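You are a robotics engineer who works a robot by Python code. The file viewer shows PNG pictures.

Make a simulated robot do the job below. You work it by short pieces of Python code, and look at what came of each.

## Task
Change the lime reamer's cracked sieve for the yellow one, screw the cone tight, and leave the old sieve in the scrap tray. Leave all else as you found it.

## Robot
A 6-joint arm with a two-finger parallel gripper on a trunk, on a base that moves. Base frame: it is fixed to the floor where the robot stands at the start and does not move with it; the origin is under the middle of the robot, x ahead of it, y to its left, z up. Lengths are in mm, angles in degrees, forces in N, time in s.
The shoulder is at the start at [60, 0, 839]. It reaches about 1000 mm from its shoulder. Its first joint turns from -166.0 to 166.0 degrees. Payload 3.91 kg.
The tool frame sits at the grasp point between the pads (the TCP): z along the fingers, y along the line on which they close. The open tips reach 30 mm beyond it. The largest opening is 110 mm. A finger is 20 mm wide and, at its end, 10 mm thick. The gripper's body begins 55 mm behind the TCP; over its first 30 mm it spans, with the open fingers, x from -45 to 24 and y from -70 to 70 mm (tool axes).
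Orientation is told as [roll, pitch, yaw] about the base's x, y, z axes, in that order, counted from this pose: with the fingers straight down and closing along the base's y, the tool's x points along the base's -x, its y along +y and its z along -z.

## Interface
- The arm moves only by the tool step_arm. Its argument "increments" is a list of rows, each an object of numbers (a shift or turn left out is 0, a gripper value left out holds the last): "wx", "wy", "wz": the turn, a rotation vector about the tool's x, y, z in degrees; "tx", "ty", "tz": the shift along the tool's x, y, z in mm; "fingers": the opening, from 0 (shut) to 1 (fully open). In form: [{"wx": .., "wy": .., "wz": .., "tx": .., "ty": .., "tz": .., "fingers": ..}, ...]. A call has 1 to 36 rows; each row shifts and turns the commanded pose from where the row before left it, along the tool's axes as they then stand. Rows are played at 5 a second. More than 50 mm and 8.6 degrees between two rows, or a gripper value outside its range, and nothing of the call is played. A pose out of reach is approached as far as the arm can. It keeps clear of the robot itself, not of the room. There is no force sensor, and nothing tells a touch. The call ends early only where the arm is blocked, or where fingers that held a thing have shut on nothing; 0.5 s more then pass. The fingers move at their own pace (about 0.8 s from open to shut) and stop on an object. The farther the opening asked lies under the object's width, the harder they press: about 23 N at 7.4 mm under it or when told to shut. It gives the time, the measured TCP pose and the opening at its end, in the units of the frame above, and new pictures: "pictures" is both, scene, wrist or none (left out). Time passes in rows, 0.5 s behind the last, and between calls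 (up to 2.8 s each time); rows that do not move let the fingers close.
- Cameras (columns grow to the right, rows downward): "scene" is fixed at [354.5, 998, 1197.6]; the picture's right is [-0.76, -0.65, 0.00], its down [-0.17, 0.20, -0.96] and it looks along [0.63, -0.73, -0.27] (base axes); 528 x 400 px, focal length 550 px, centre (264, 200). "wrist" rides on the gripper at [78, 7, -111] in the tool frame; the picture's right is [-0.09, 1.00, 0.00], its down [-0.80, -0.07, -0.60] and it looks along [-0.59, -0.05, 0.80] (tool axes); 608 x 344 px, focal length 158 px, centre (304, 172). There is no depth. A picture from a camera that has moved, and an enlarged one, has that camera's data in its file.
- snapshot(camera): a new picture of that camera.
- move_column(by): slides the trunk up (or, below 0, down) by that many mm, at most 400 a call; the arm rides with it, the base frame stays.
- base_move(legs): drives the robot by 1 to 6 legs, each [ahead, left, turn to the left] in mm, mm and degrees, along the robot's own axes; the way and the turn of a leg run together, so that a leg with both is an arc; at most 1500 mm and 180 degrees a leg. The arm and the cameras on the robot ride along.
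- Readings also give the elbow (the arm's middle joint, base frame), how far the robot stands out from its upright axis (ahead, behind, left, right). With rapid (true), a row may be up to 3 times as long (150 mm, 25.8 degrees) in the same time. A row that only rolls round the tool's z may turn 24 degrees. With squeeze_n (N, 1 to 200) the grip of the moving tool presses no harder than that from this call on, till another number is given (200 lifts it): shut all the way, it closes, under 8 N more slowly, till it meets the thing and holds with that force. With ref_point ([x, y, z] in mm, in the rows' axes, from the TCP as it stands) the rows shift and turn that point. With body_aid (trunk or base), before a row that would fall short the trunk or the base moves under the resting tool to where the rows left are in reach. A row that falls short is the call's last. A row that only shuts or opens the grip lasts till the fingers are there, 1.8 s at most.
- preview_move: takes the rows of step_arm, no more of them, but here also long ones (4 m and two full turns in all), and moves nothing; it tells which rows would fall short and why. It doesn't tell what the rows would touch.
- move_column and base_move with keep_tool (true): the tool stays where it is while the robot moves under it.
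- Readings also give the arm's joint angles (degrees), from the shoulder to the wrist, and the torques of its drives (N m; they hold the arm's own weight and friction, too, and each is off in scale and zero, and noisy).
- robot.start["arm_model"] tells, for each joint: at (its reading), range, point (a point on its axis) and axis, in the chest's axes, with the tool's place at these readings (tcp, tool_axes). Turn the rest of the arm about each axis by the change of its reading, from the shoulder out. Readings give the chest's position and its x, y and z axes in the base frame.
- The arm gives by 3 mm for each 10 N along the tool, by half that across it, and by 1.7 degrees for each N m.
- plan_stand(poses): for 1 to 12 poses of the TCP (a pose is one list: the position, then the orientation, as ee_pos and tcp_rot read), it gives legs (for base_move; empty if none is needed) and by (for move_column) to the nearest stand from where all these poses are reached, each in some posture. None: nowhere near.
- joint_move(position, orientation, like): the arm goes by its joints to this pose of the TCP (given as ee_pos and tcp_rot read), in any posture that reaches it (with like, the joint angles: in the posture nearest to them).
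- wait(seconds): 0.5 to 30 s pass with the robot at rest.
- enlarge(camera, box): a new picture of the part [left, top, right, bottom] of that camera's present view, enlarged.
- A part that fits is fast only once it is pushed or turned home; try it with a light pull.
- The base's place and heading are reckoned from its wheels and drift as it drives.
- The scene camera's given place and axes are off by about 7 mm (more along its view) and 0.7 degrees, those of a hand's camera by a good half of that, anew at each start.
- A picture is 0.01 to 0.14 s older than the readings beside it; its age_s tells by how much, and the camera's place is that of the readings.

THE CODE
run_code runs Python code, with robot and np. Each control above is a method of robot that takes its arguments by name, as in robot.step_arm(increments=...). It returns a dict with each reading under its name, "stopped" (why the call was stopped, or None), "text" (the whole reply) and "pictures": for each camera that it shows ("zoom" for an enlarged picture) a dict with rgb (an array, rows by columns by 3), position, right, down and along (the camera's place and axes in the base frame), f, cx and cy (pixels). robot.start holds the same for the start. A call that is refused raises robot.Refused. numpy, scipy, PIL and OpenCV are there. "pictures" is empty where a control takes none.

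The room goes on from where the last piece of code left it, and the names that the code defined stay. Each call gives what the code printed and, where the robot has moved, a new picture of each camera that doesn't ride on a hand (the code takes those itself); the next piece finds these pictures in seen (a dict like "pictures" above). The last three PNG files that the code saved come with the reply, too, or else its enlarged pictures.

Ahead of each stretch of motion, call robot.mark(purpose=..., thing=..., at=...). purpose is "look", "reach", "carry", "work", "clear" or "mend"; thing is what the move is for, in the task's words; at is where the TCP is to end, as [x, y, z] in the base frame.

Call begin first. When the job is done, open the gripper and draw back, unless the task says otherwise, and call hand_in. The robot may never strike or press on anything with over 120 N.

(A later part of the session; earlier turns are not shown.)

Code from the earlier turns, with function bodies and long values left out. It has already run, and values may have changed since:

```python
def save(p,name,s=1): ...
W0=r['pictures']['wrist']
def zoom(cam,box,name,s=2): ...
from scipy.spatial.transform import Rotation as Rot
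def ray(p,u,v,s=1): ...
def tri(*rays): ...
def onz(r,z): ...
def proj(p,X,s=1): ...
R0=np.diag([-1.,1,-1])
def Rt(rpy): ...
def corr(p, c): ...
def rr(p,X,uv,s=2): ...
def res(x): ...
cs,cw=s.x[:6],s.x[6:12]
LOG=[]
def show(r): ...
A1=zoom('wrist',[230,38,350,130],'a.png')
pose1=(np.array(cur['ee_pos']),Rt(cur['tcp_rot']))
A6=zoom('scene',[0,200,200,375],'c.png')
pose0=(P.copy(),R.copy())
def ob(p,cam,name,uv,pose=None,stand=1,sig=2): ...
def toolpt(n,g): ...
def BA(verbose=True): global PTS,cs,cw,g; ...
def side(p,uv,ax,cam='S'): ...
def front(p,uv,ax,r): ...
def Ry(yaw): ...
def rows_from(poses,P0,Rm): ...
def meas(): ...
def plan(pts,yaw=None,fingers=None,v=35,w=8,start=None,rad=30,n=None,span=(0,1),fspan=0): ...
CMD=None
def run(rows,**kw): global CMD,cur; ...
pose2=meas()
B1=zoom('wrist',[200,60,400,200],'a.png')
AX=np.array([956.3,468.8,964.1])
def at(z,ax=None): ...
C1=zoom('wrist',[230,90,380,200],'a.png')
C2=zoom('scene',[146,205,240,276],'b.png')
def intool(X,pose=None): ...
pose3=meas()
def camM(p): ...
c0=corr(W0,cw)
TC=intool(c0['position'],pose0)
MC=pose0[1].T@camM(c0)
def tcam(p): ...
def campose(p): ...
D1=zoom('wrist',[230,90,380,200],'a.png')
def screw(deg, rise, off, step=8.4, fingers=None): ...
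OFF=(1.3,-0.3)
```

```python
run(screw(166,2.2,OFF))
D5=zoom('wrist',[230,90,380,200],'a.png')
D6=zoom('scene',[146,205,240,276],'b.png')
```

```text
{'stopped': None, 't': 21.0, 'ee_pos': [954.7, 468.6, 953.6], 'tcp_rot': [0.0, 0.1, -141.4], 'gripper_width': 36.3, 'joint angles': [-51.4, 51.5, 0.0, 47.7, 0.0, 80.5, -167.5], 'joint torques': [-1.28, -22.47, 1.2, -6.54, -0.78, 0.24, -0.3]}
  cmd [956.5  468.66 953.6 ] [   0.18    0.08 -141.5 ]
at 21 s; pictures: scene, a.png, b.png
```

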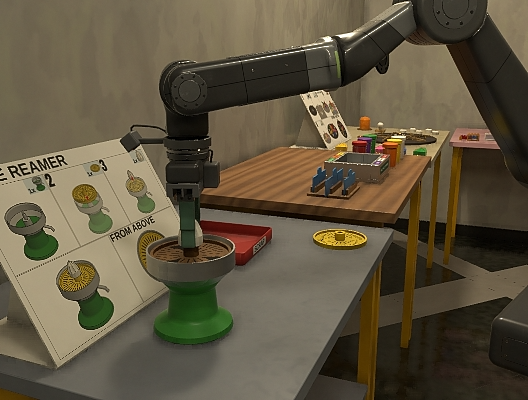

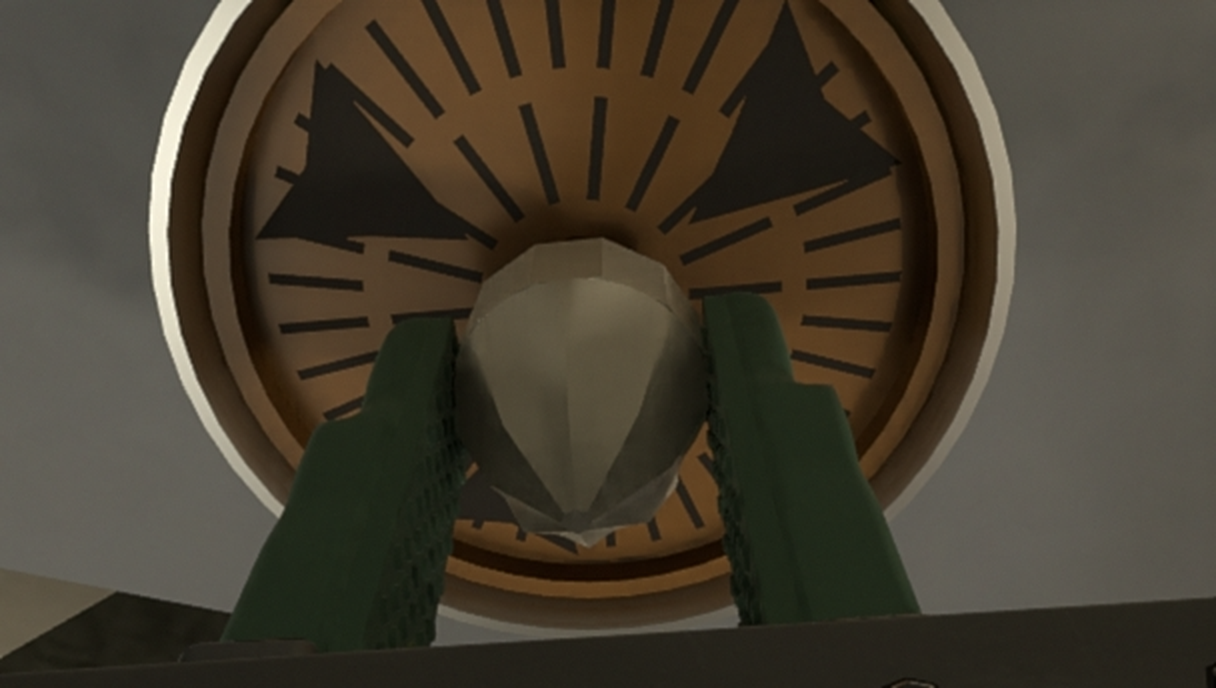

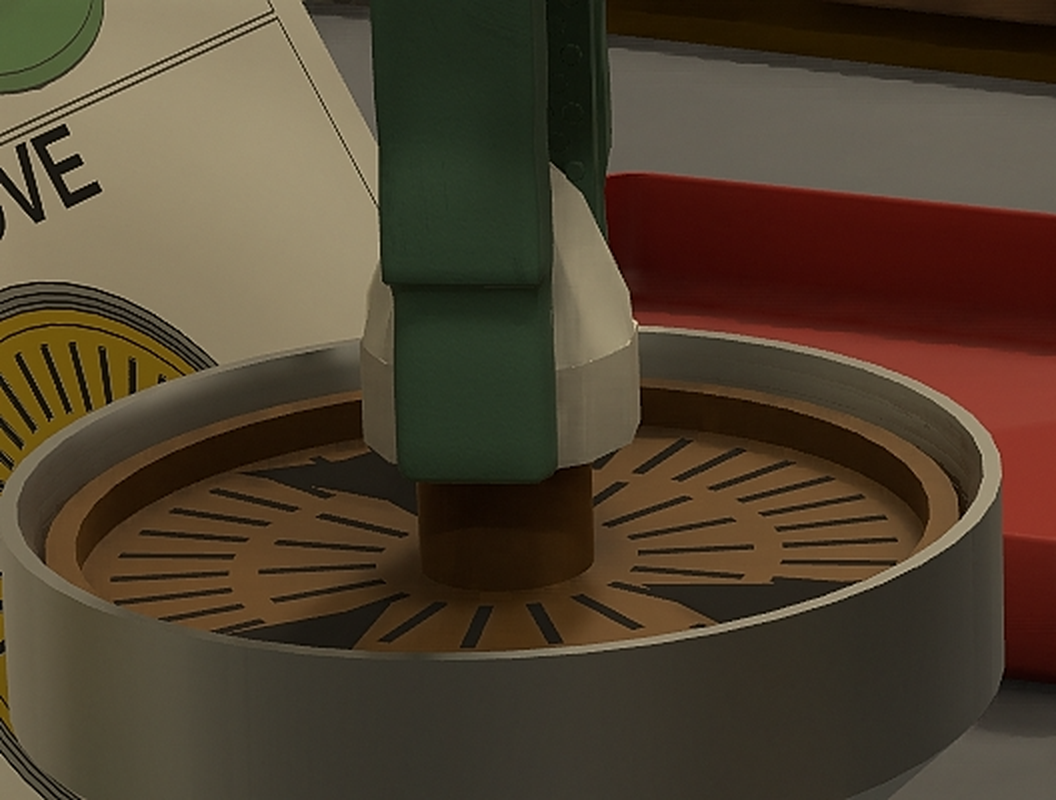

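```python
def tocmd(Pn,fingers=None,level=True):
    Pc,Rc=CMD; yaw=Rot.from_matrix(Rc@R0).as_euler('xyz',degrees=True)[2]
    return rows_from([(np.array(Pn,float),Ry(yaw) if level else Rc,fingers)],Pc,Rc)
def roll(deg,step=23.8):
    n=int(np.ceil(abs(deg)/step)); return [{'wz':-deg/n} for i in range(n)]
robot.mark(purpose='work',thing='cone (unscrew, second stroke)',at=at(953))
run(tocmd([957.5,469.1,951.8],50,level=False)+roll(-330))
D7=zoom('wrist',[230,90,380,200],'a.png')
D8=zoom('scene',[146,205,240,276],'b.png')
```

```text
{'stopped': None, 't': 24.5, 'ee_pos': [954.9, 469.6, 954.3], 'tcp_rot': [0.0, -0.1, -111.4], 'gripper_width': 50.2, 'joint angles': [-51.5, 51.8, 0.0, 47.1, 0.0, 81.1, 162.5], 'joint torques': [-0.44, -20.4, 1.06, -6.61, -0.81, -0.21, -0.26]}
  cmd [957.5 469.1 951.8] [   0.2    -0.02 -111.5 ]
at 24 s; pictures: scene, a.png, b.png
```

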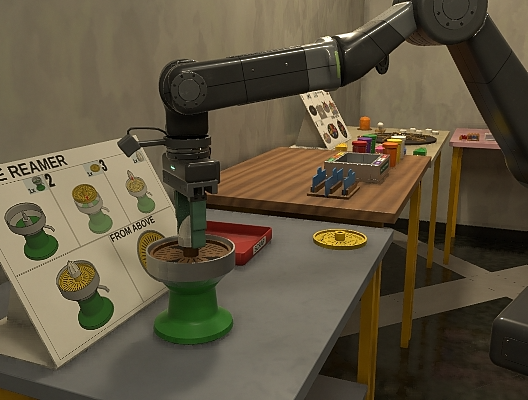

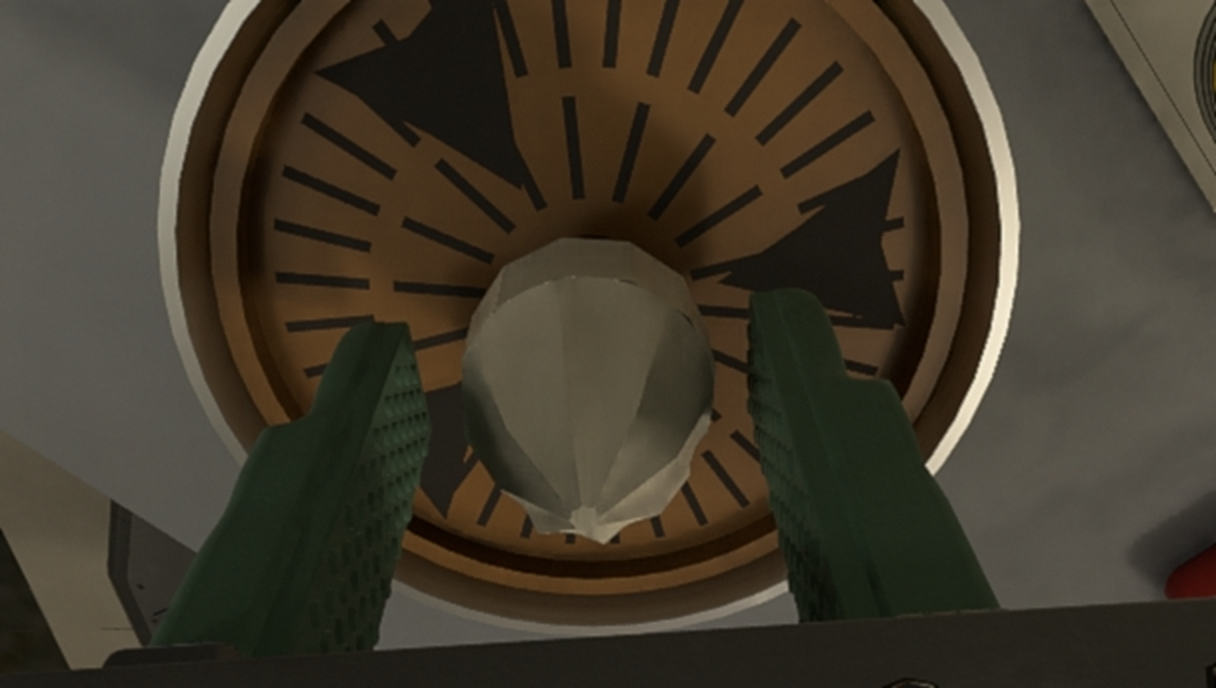

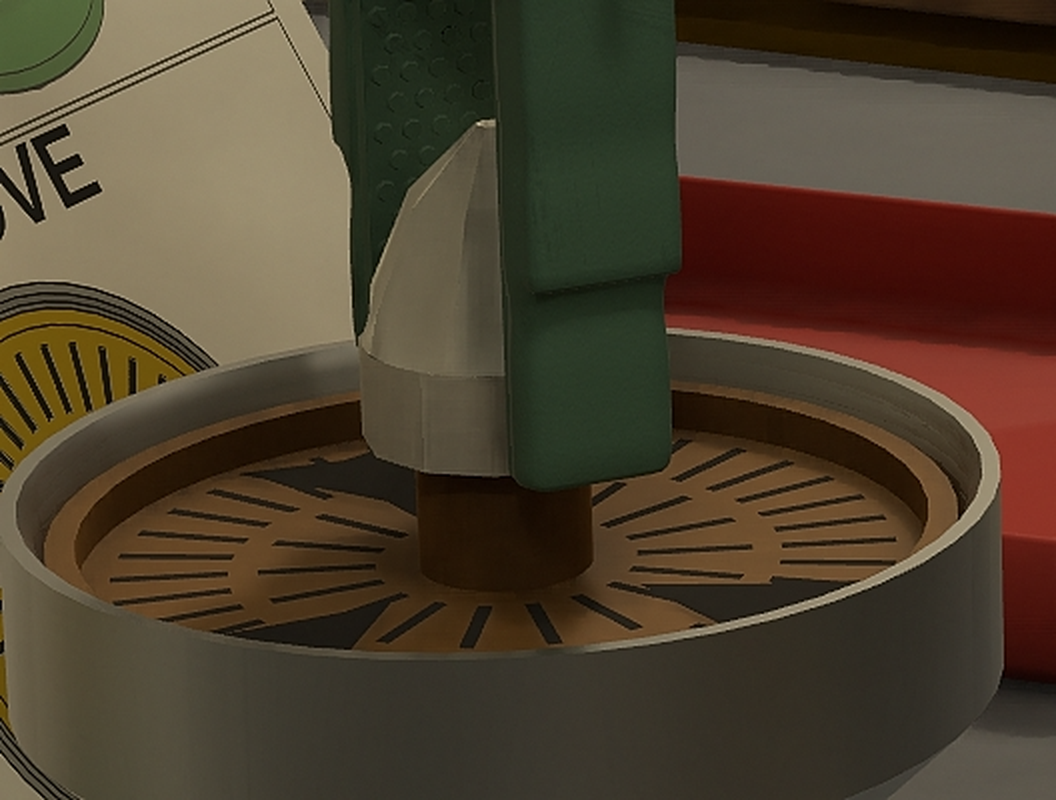

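```python
a,b=[onz(ray(tcam(D7),*uv,2),32) for uv in [(564,238),(630,241)]]
print(onz(ray(tcam(D7),585,519,2),-11.5),np.degrees(np.arctan2(a[0]-b[0],b[1]-a[1])))
run([{'tx':1.0,'ty':0.6,'tz':1.0,'wz':7.5},{'fingers':0},{'tz':-2.5}]+roll(335)+[{'tz':-2.5}])
E1=zoom('wrist',[230,90,380,200],'a.png')
E2=zoom('scene',[146,205,240,276],'b.png')
```

```text
[  0.77   0.84 -11.5 ] 7.683521645900706
{'stopped': None, 't': 28.8, 'ee_pos': [957.0, 467.8, 953.5], 'tcp_rot': [0.2, -0.1, -143.9], 'gripper_width': 35.9, 'joint angles': [-51.4, 51.9, 0.0, 46.8, -0.1, 81.3, -165.0], 'joint torques': [-1.03, -24.45, 1.22, -8.51, -0.91, -0.64, -0.23]}
  cmd [958.41 469.82 955.8 ] [   0.18    0.09 -144.  ]
at 29 s; pictures: scene, a.png, b.png
```

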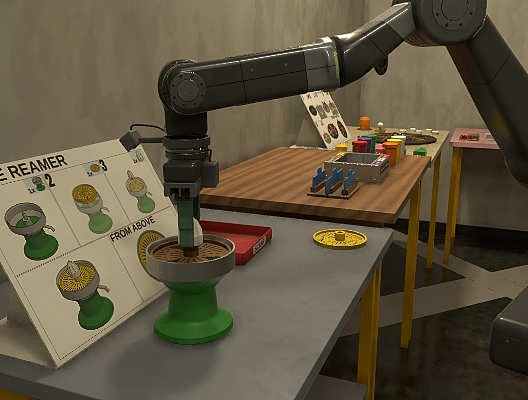

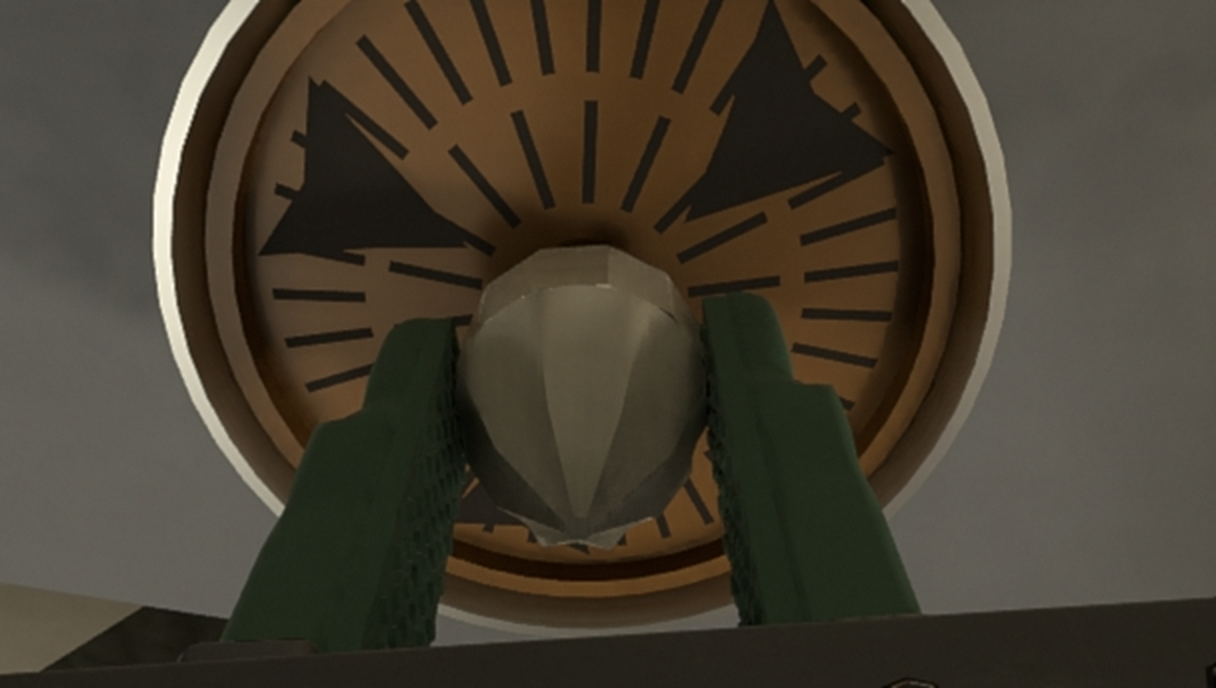

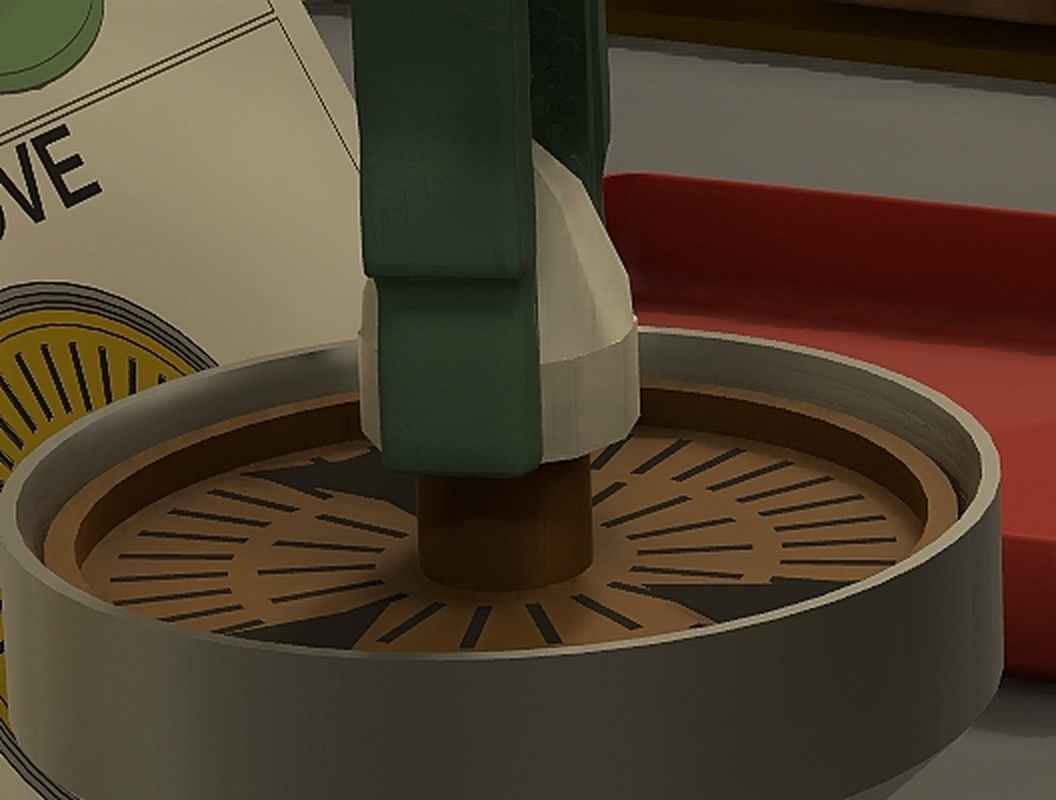

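```python
robot.mark(purpose='work',thing='cone (unscrew, third stroke)',at=at(955))
run([{'tz':3.8},{'fingers':50/110}]+roll(-330)+[{'fingers':0},{'tz':-2.5}]+roll(330)+[{'tz':-2.5}])
E3=zoom('wrist',[230,90,380,200],'a.png')
E4=zoom('scene',[146,205,240,276],'b.png')
```

```text
{'stopped': None, 't': 36.4, 'ee_pos': [956.7, 468.9, 954.1], 'tcp_rot': [0.3, 0.0, -144.0], 'gripper_width': 35.9, 'joint angles': [-51.5, 51.8, 0.0, 46.9, -0.2, 81.2, -164.9], 'joint torques': [-2.54, -25.44, 1.1, -9.44, -0.99, -0.48, -0.31]}
  cmd [958.41 469.82 957.  ] [   0.18    0.09 -144.  ]
at 36 s; pictures: scene, a.png, b.png
```

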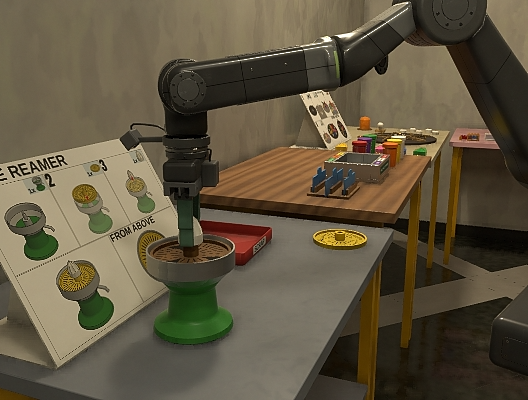

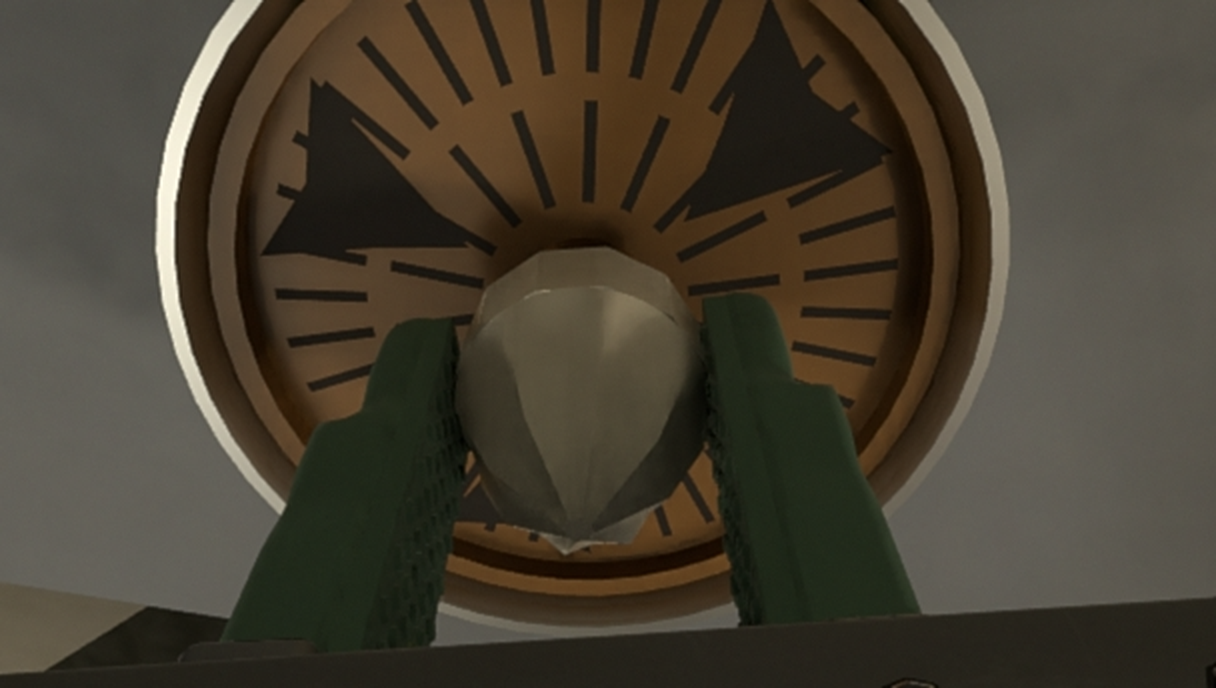

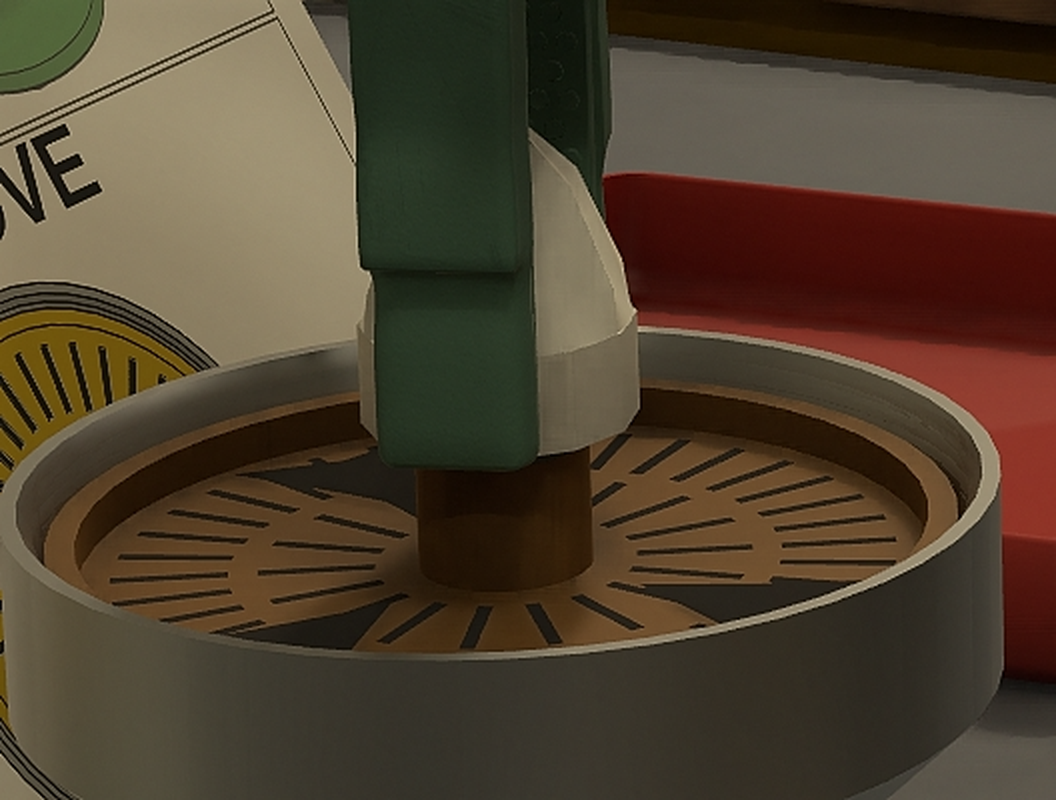

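```python
robot.mark(purpose='work',thing='cone (unscrew, fourth stroke)',at=at(956))
run([{'tz':3.5},{'fingers':50/110}]+roll(-330)+[{'fingers':0},{'tz':-2.5}]+roll(330)+[{'tz':-2.0}])
E5=zoom('wrist',[230,90,380,200],'a.png')
E6=zoom('scene',[146,205,240,276],'b.png')
```

```text
{'stopped': None, 't': 44.2, 'ee_pos': [956.1, 469.1, 955.9], 'tcp_rot': [0.1, 0.1, -144.0], 'gripper_width': 35.9, 'joint angles': [-51.4, 51.7, 0.0, 46.8, -0.1, 81.2, -164.9], 'joint torques': [-2.84, -25.57, 1.26, -8.52, -0.95, 0.0, -0.25]}
  cmd [958.41 469.82 958.  ] [   0.18    0.09 -144.  ]
at 44 s; pictures: scene, a.png, b.png
```

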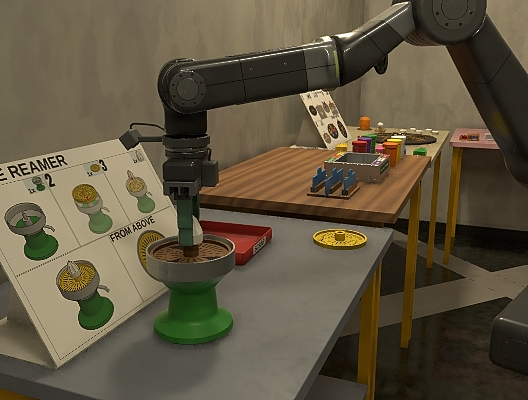

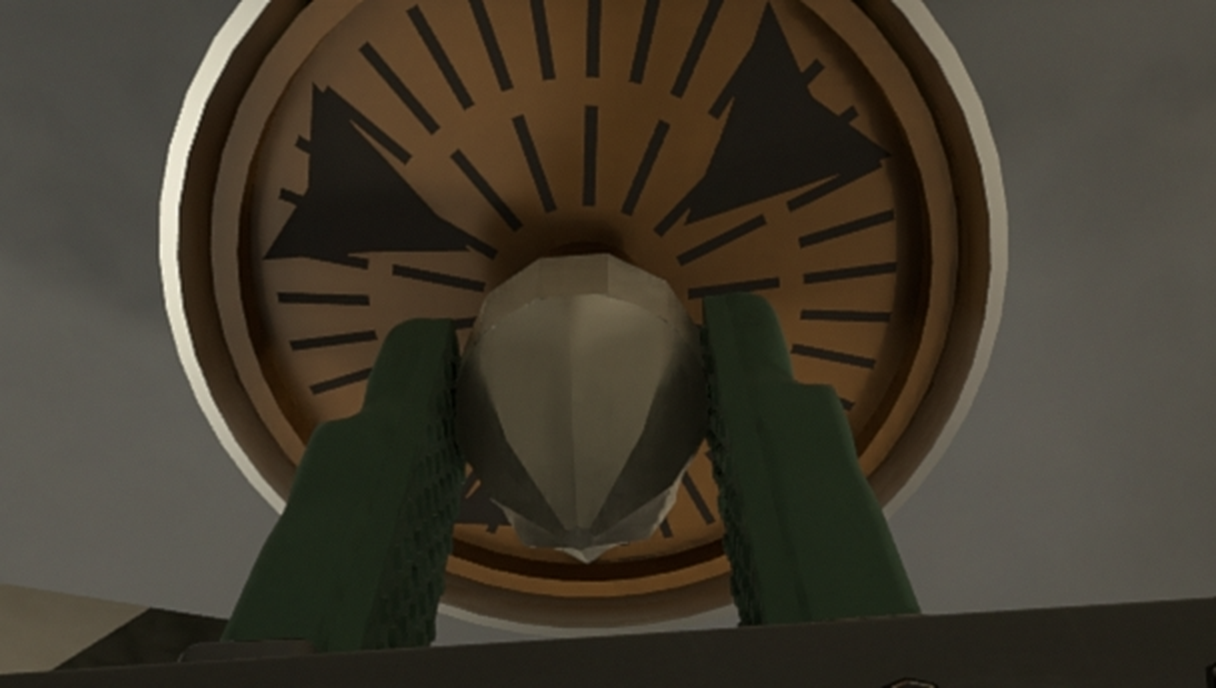

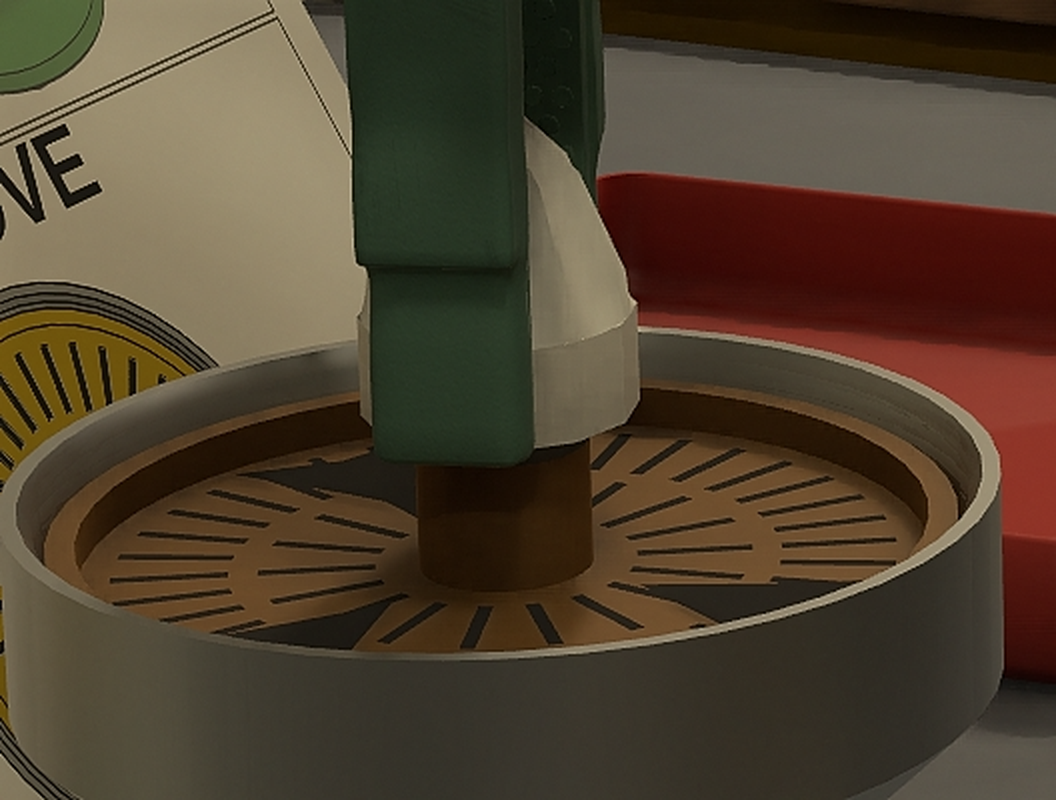

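```python
import cv2
def shift(p,q,box):
    l,t,r_,b=[v//2 for v in box]
    A=cv2.cvtColor(np.asarray(p['rgb'],np.uint8),cv2.COLOR_RGB2GRAY).astype(np.float32)[t:b,l:r_];B=cv2.cvtColor(np.asarray(q['rgb'],np.uint8),cv2.COLOR_RGB2GRAY).astype(np.float32)[t:b,l:r_]
    return cv2.findTransformECC(A,B,np.eye(2,3,dtype=np.float32),cv2.MOTION_TRANSLATION)[1][:,2]*2
print([shift(C2,q,(900,500,1050,790)) for q in (D8,E2,E4,E6)])
if np.abs(shift(C2,E6,(900,500,1050,790))).max()<5:
    robot.mark(purpose='work',thing='cone (unscrew, fifth stroke)',at=at(958))
    run([{'tz':2.6,'tx':-0.5},{'fingers':50/110}]+roll(-330)+[{'fingers':0},{'tz':-2.2}]+roll(330)+[{'tz':-2.0}])
    E7=zoom('wrist',[230,90,380,200],'a.png')
    E8=zoom('scene',[146,205,240,276],'b.png')
```

```text
[array([-0.17,  0.26], dtype=float32), array([-0.12,  0.19], dtype=float32), array([-0.02,  0.38], dtype=float32), array([0.16, 0.58], dtype=float32)]
{'stopped': None, 't': 52.4, 'ee_pos': [954.9, 469.1, 960.8], 'tcp_rot': [0.0, 0.0, -143.9], 'gripper_width': 35.9, 'joint angles': [-51.5, 51.5, 0.0, 46.5, 0.0, 81.9, -165.0], 'joint torques': [0.27, -20.15, 1.03, -6.8, -0.72, -0.21, -0.18]}
  cmd [958.   469.53 959.6 ] [   0.18    0.09 -144.  ]
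at 52 s; pictures: scene, a.png, b.png
```

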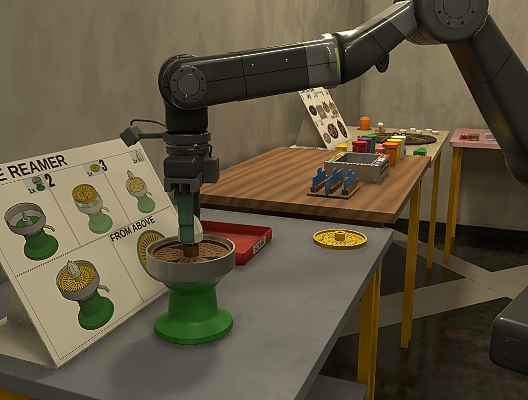

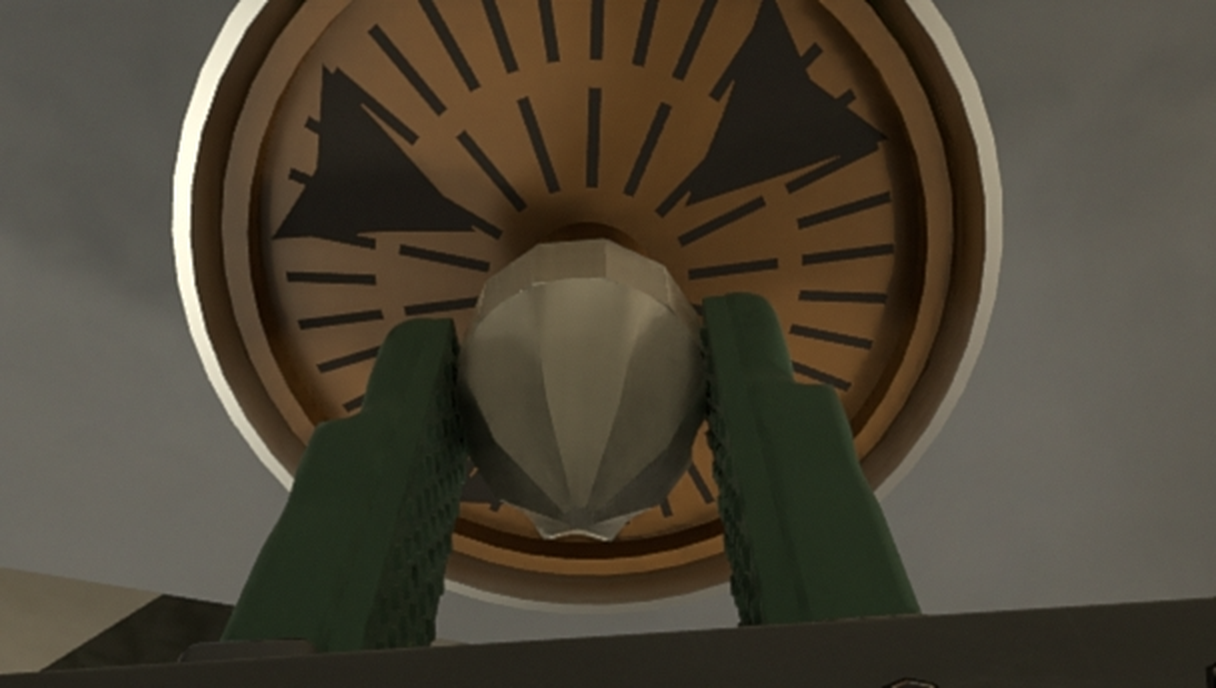

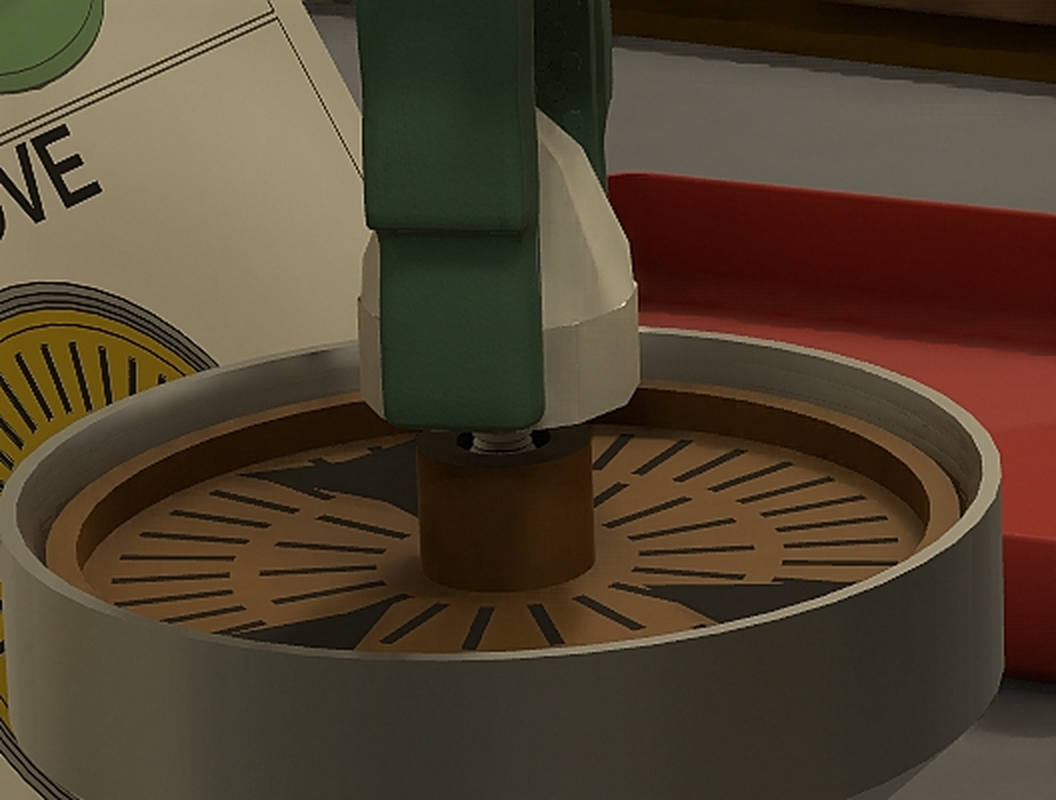

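```python
print('base bottom',side(A6,(701,590),AX),front(A6,(880,659),AX,62))
CS=np.array([930.,240.])
robot.mark(purpose='carry',thing='cone',at=at(814,CS))
Pc=CMD[0]
lift=[{'tz':-4},{'tz':-9},{'tz':-12}]
st=(Pc+CMD[1]@[0,0,-25],CMD[1])
rows=lift+plan([[Pc[0],Pc[1],1008],[940,330,1000],at(900,CS),at(822,CS)],yaw=150,start=st,v=36,rad=40,span=(0.03,0.8))
print(len(rows),robot.preview_move(increments=rows)['text'])
run(rows)
F1=zoom('scene',[146,205,240,276],'a.png')
F2=zoom('scene',[235,220,329,291],'b.png')
F3=zoom('wrist',[230,90,380,200],'c.png')
```

```text
base bottom (-63.68, 782.75) 783.08
16 every row is in reach
{'stopped': None, 't': 56.0, 'ee_pos': [929.9, 238.2, 821.3], 'tcp_rot': [0.0, -0.2, 150.4], 'gripper_width': 35.9, 'joint angles': [-36.6, 43.6, 0.0, 88.5, 0.4, 47.9, -114.3], 'joint torques': [-0.76, -16.32, 1.15, -4.32, -0.63, -0.26, -0.21]}
  cmd [930. 240. 822.] [  0.   0. 150.]
at 56 s; pictures: scene, a.png, b.png, c.png
```

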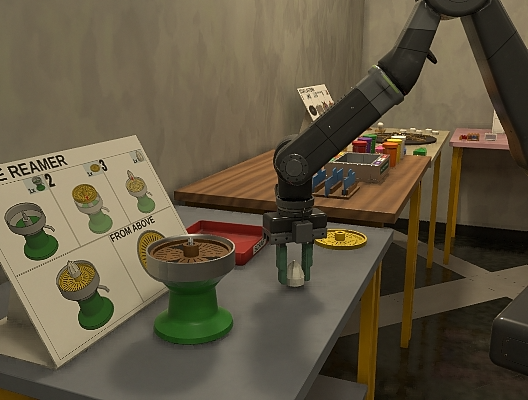

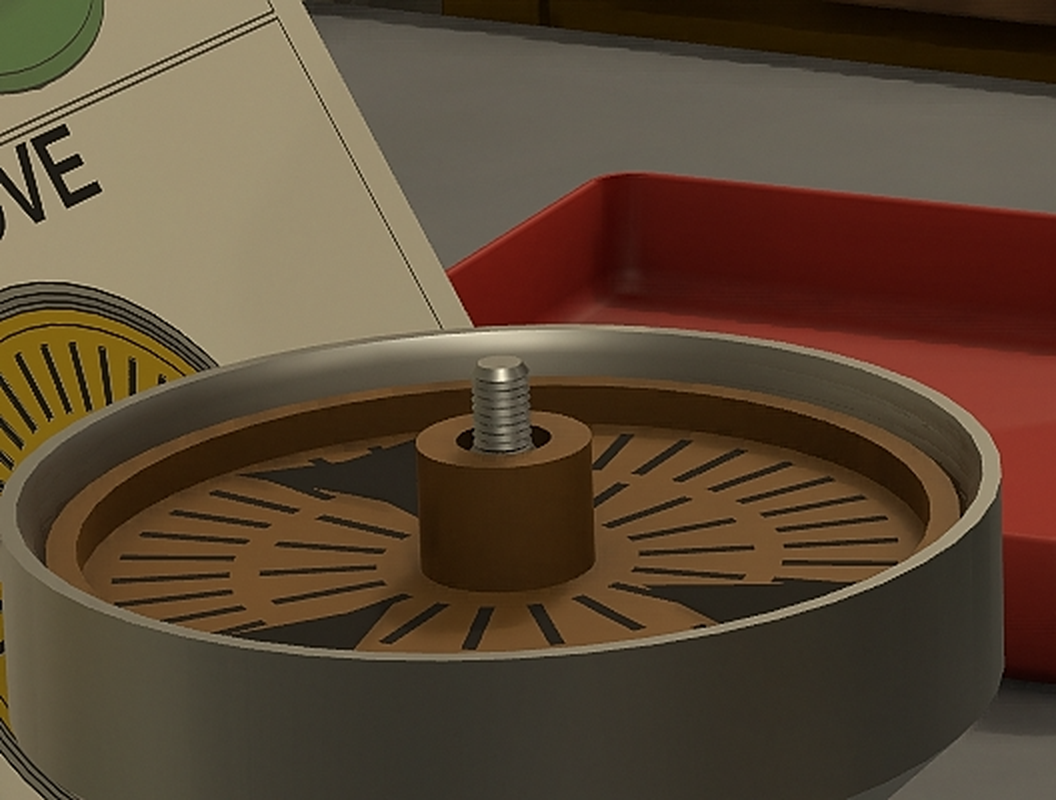

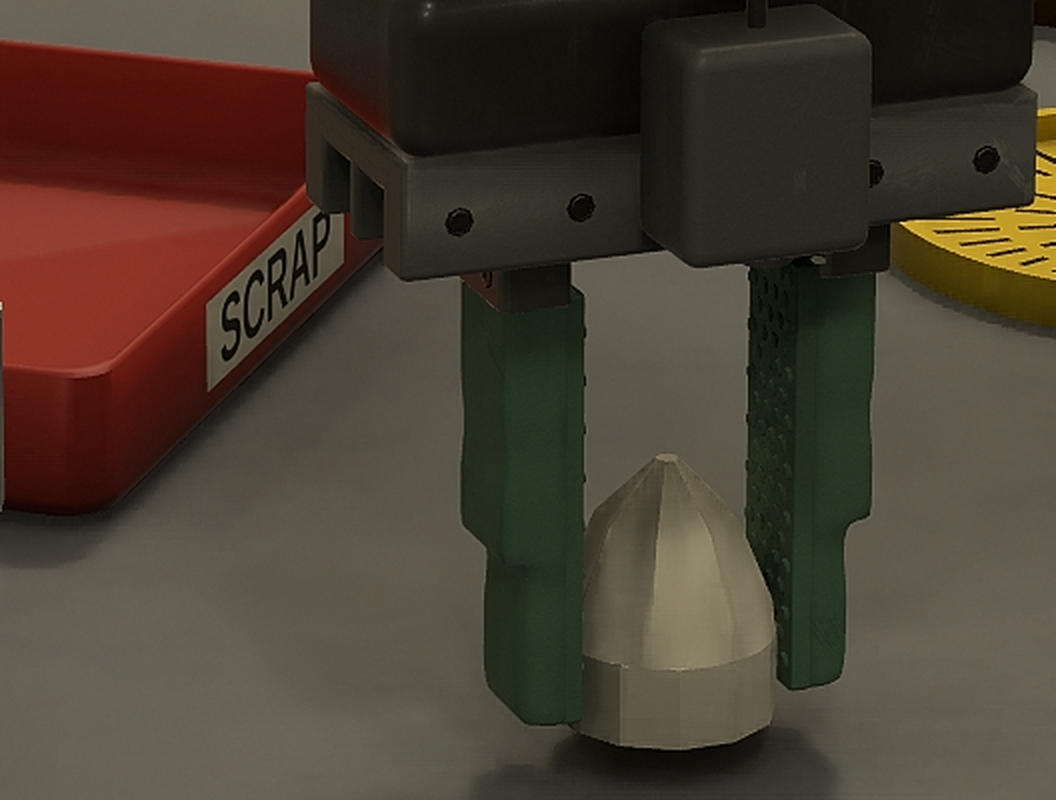

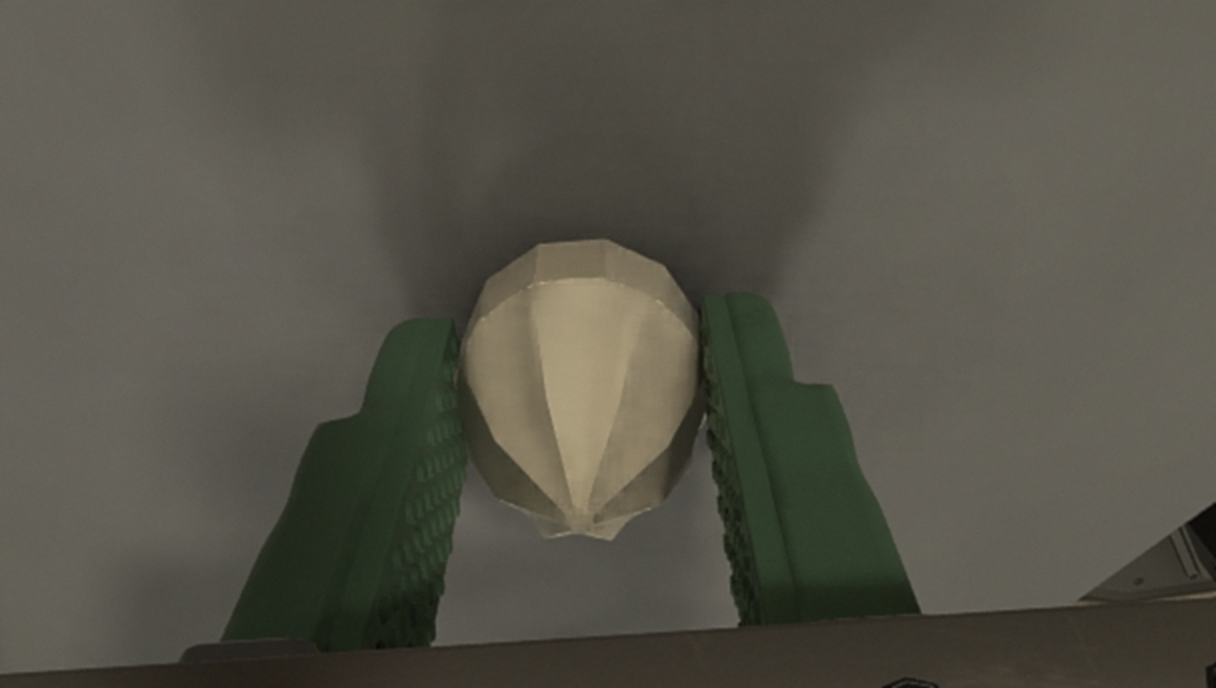

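```python
print('spindle',side(F1,(500,361),AX),side(F1,(472,385),AX),side(F1,(529,383),AX),'hub',side(F1,(416,440),AX),side(F1,(592,433),AX))
print('cone tip',side(F2,(666,458),meas()[0]))
run([{'tz':3.5},{'tz':2.5},{'tz':1.3}])
F4=zoom('scene',[235,220,329,291],'a.png')
robot.mark(purpose='clear',thing='cone',at=at(900,CS))
run([{'fingers':54/110}])
CONE_CMD=(CMD[0].copy(),CMD[1].copy())
F5=zoom('scene',[235,220,329,291],'b.png')
F6=zoom('wrist',[230,90,380,200],'c.png')
```

```text
spindle (-0.16, 931.15) (-4.07, 927.88) (3.67, 927.8) hub (-11.94, 920.37) (12.03, 920.22)
cone tip (-0.65, 832.26)
{'stopped': None, 't': 56.8, 'ee_pos': [928.2, 239.3, 815.2], 'tcp_rot': [0.1, -0.2, 150.4], 'gripper_width': 35.9, 'joint angles': [-36.8, 44.2, 0.0, 88.8, 0.4, 47.0, -114.2], 'joint torques': [-0.43, -16.09, 1.18, -4.52, -0.56, -0.32, -0.21]}
  cmd [930.  240.  814.7] [  0.   0. 150.]
{'stopped': None, 't': 57.8, 'ee_pos': [928.3, 239.6, 815.4], 'tcp_rot': [0.1, -0.2, 150.4], 'gripper_width': 54.2, 'joint angles': [-36.8, 44.3, 0.0, 88.7, 0.4, 47.2, -114.2], 'joint torques': [-0.15, -16.4, 1.13, -4.17, -0.5, -0.28, -0.25]}
  cmd [930.  240.  814.7] [  0.   0. 150.]
at 58 s; pictures: scene, a.png, b.png, c.png
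```

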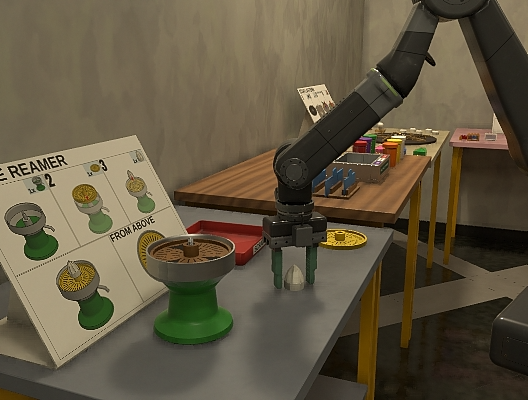

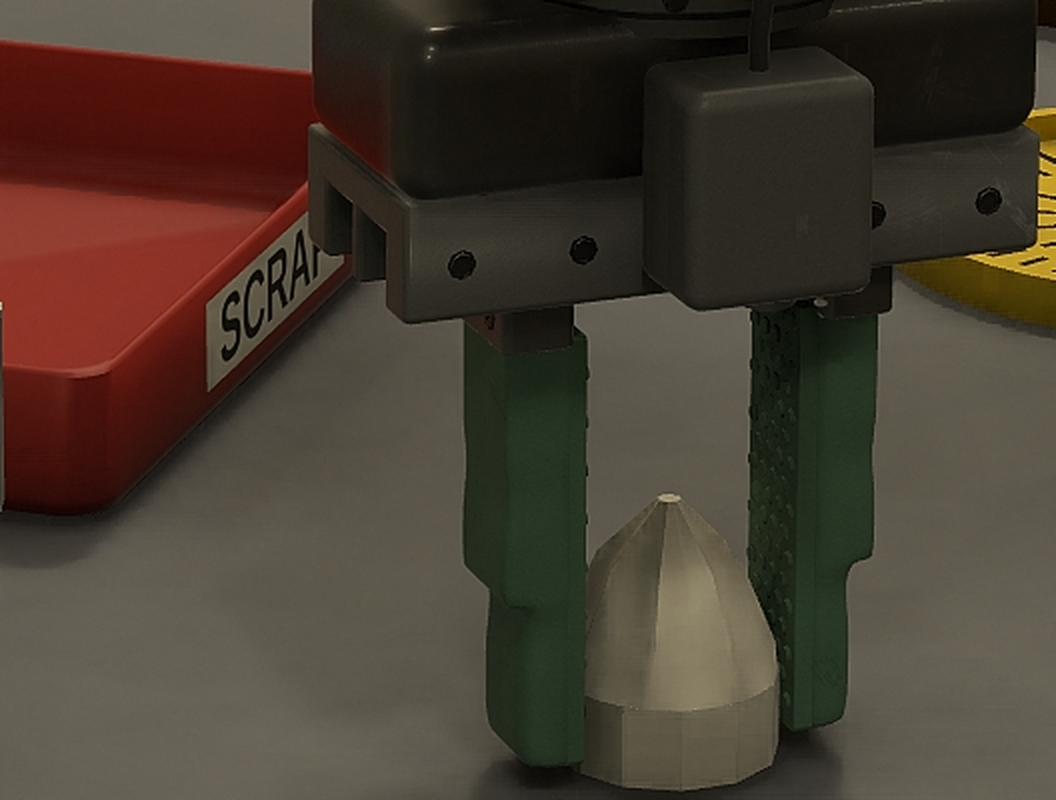

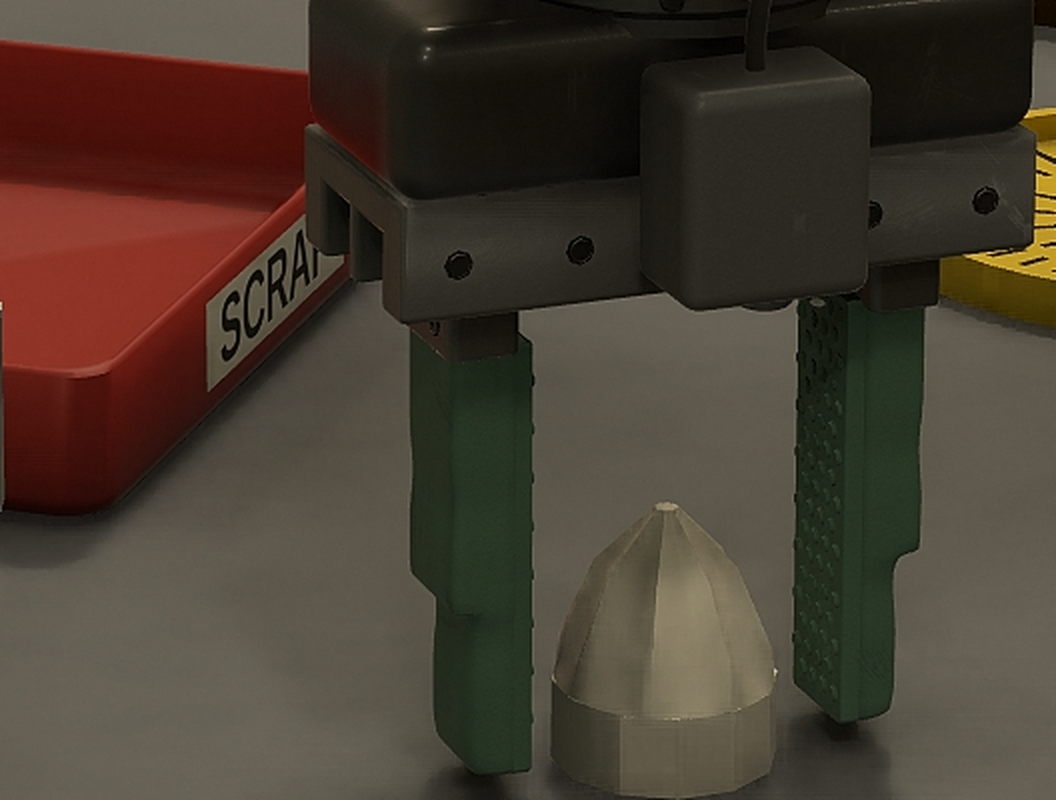

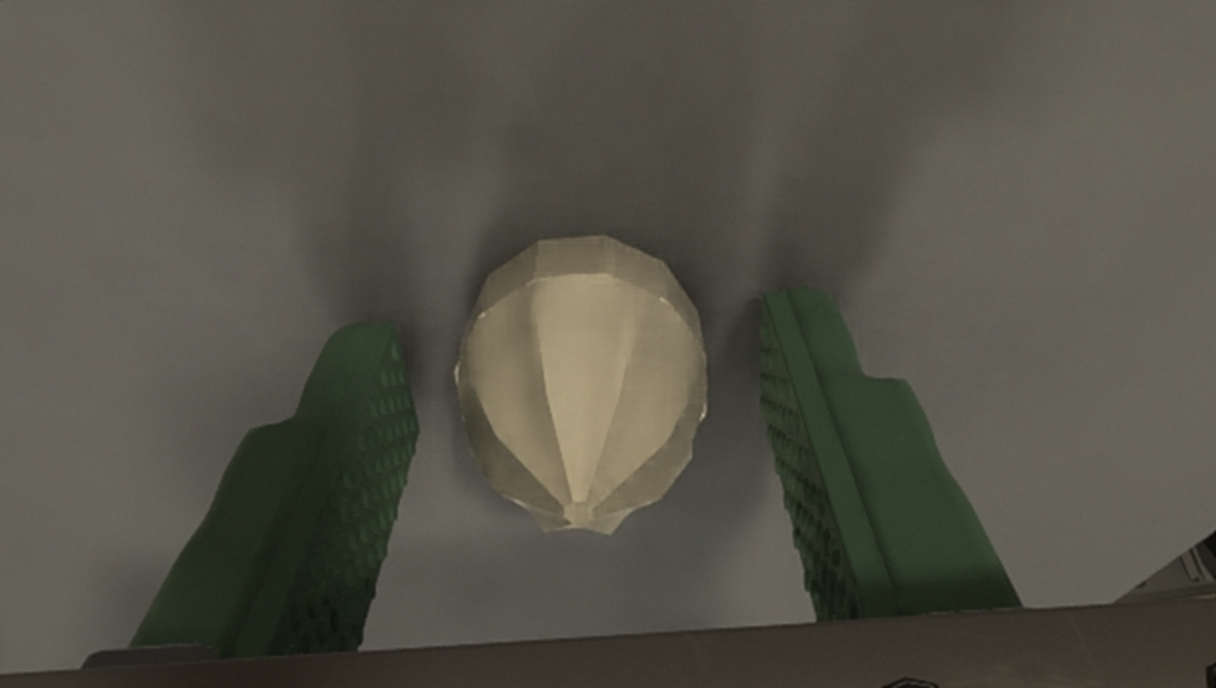

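```python
AC=np.array([957.7,469.7])
robot.mark(purpose='reach',thing='cracked sieve',at=at(936))
rows=plan([at(920,CS),[950,380,1000],at(1000,AC),at(936,AC)],yaw=150,start=CMD,v=36,rad=40,fingers=44,fspan=0.3)
run(rows)
G1=zoom('wrist',[230,90,380,200],'a.png')
G2=zoom('scene',[146,205,240,276],'b.png')
```

```text
{'stopped': None, 't': 61.1, 'ee_pos': [953.8, 468.7, 938.4], 'tcp_rot': [0.1, -0.2, 150.4], 'gripper_width': 44.2, 'joint angles': [-51.5, 52.5, 0.0, 48.4, 0.3, 79.0, -99.3], 'joint torques': [-0.32, -20.84, 1.33, -6.48, -0.84, -0.27, -0.26]}
  cmd [957.7 469.7 936. ] [  0.   0. 150.]
at 61 s; pictures: scene, a.png, b.png
```

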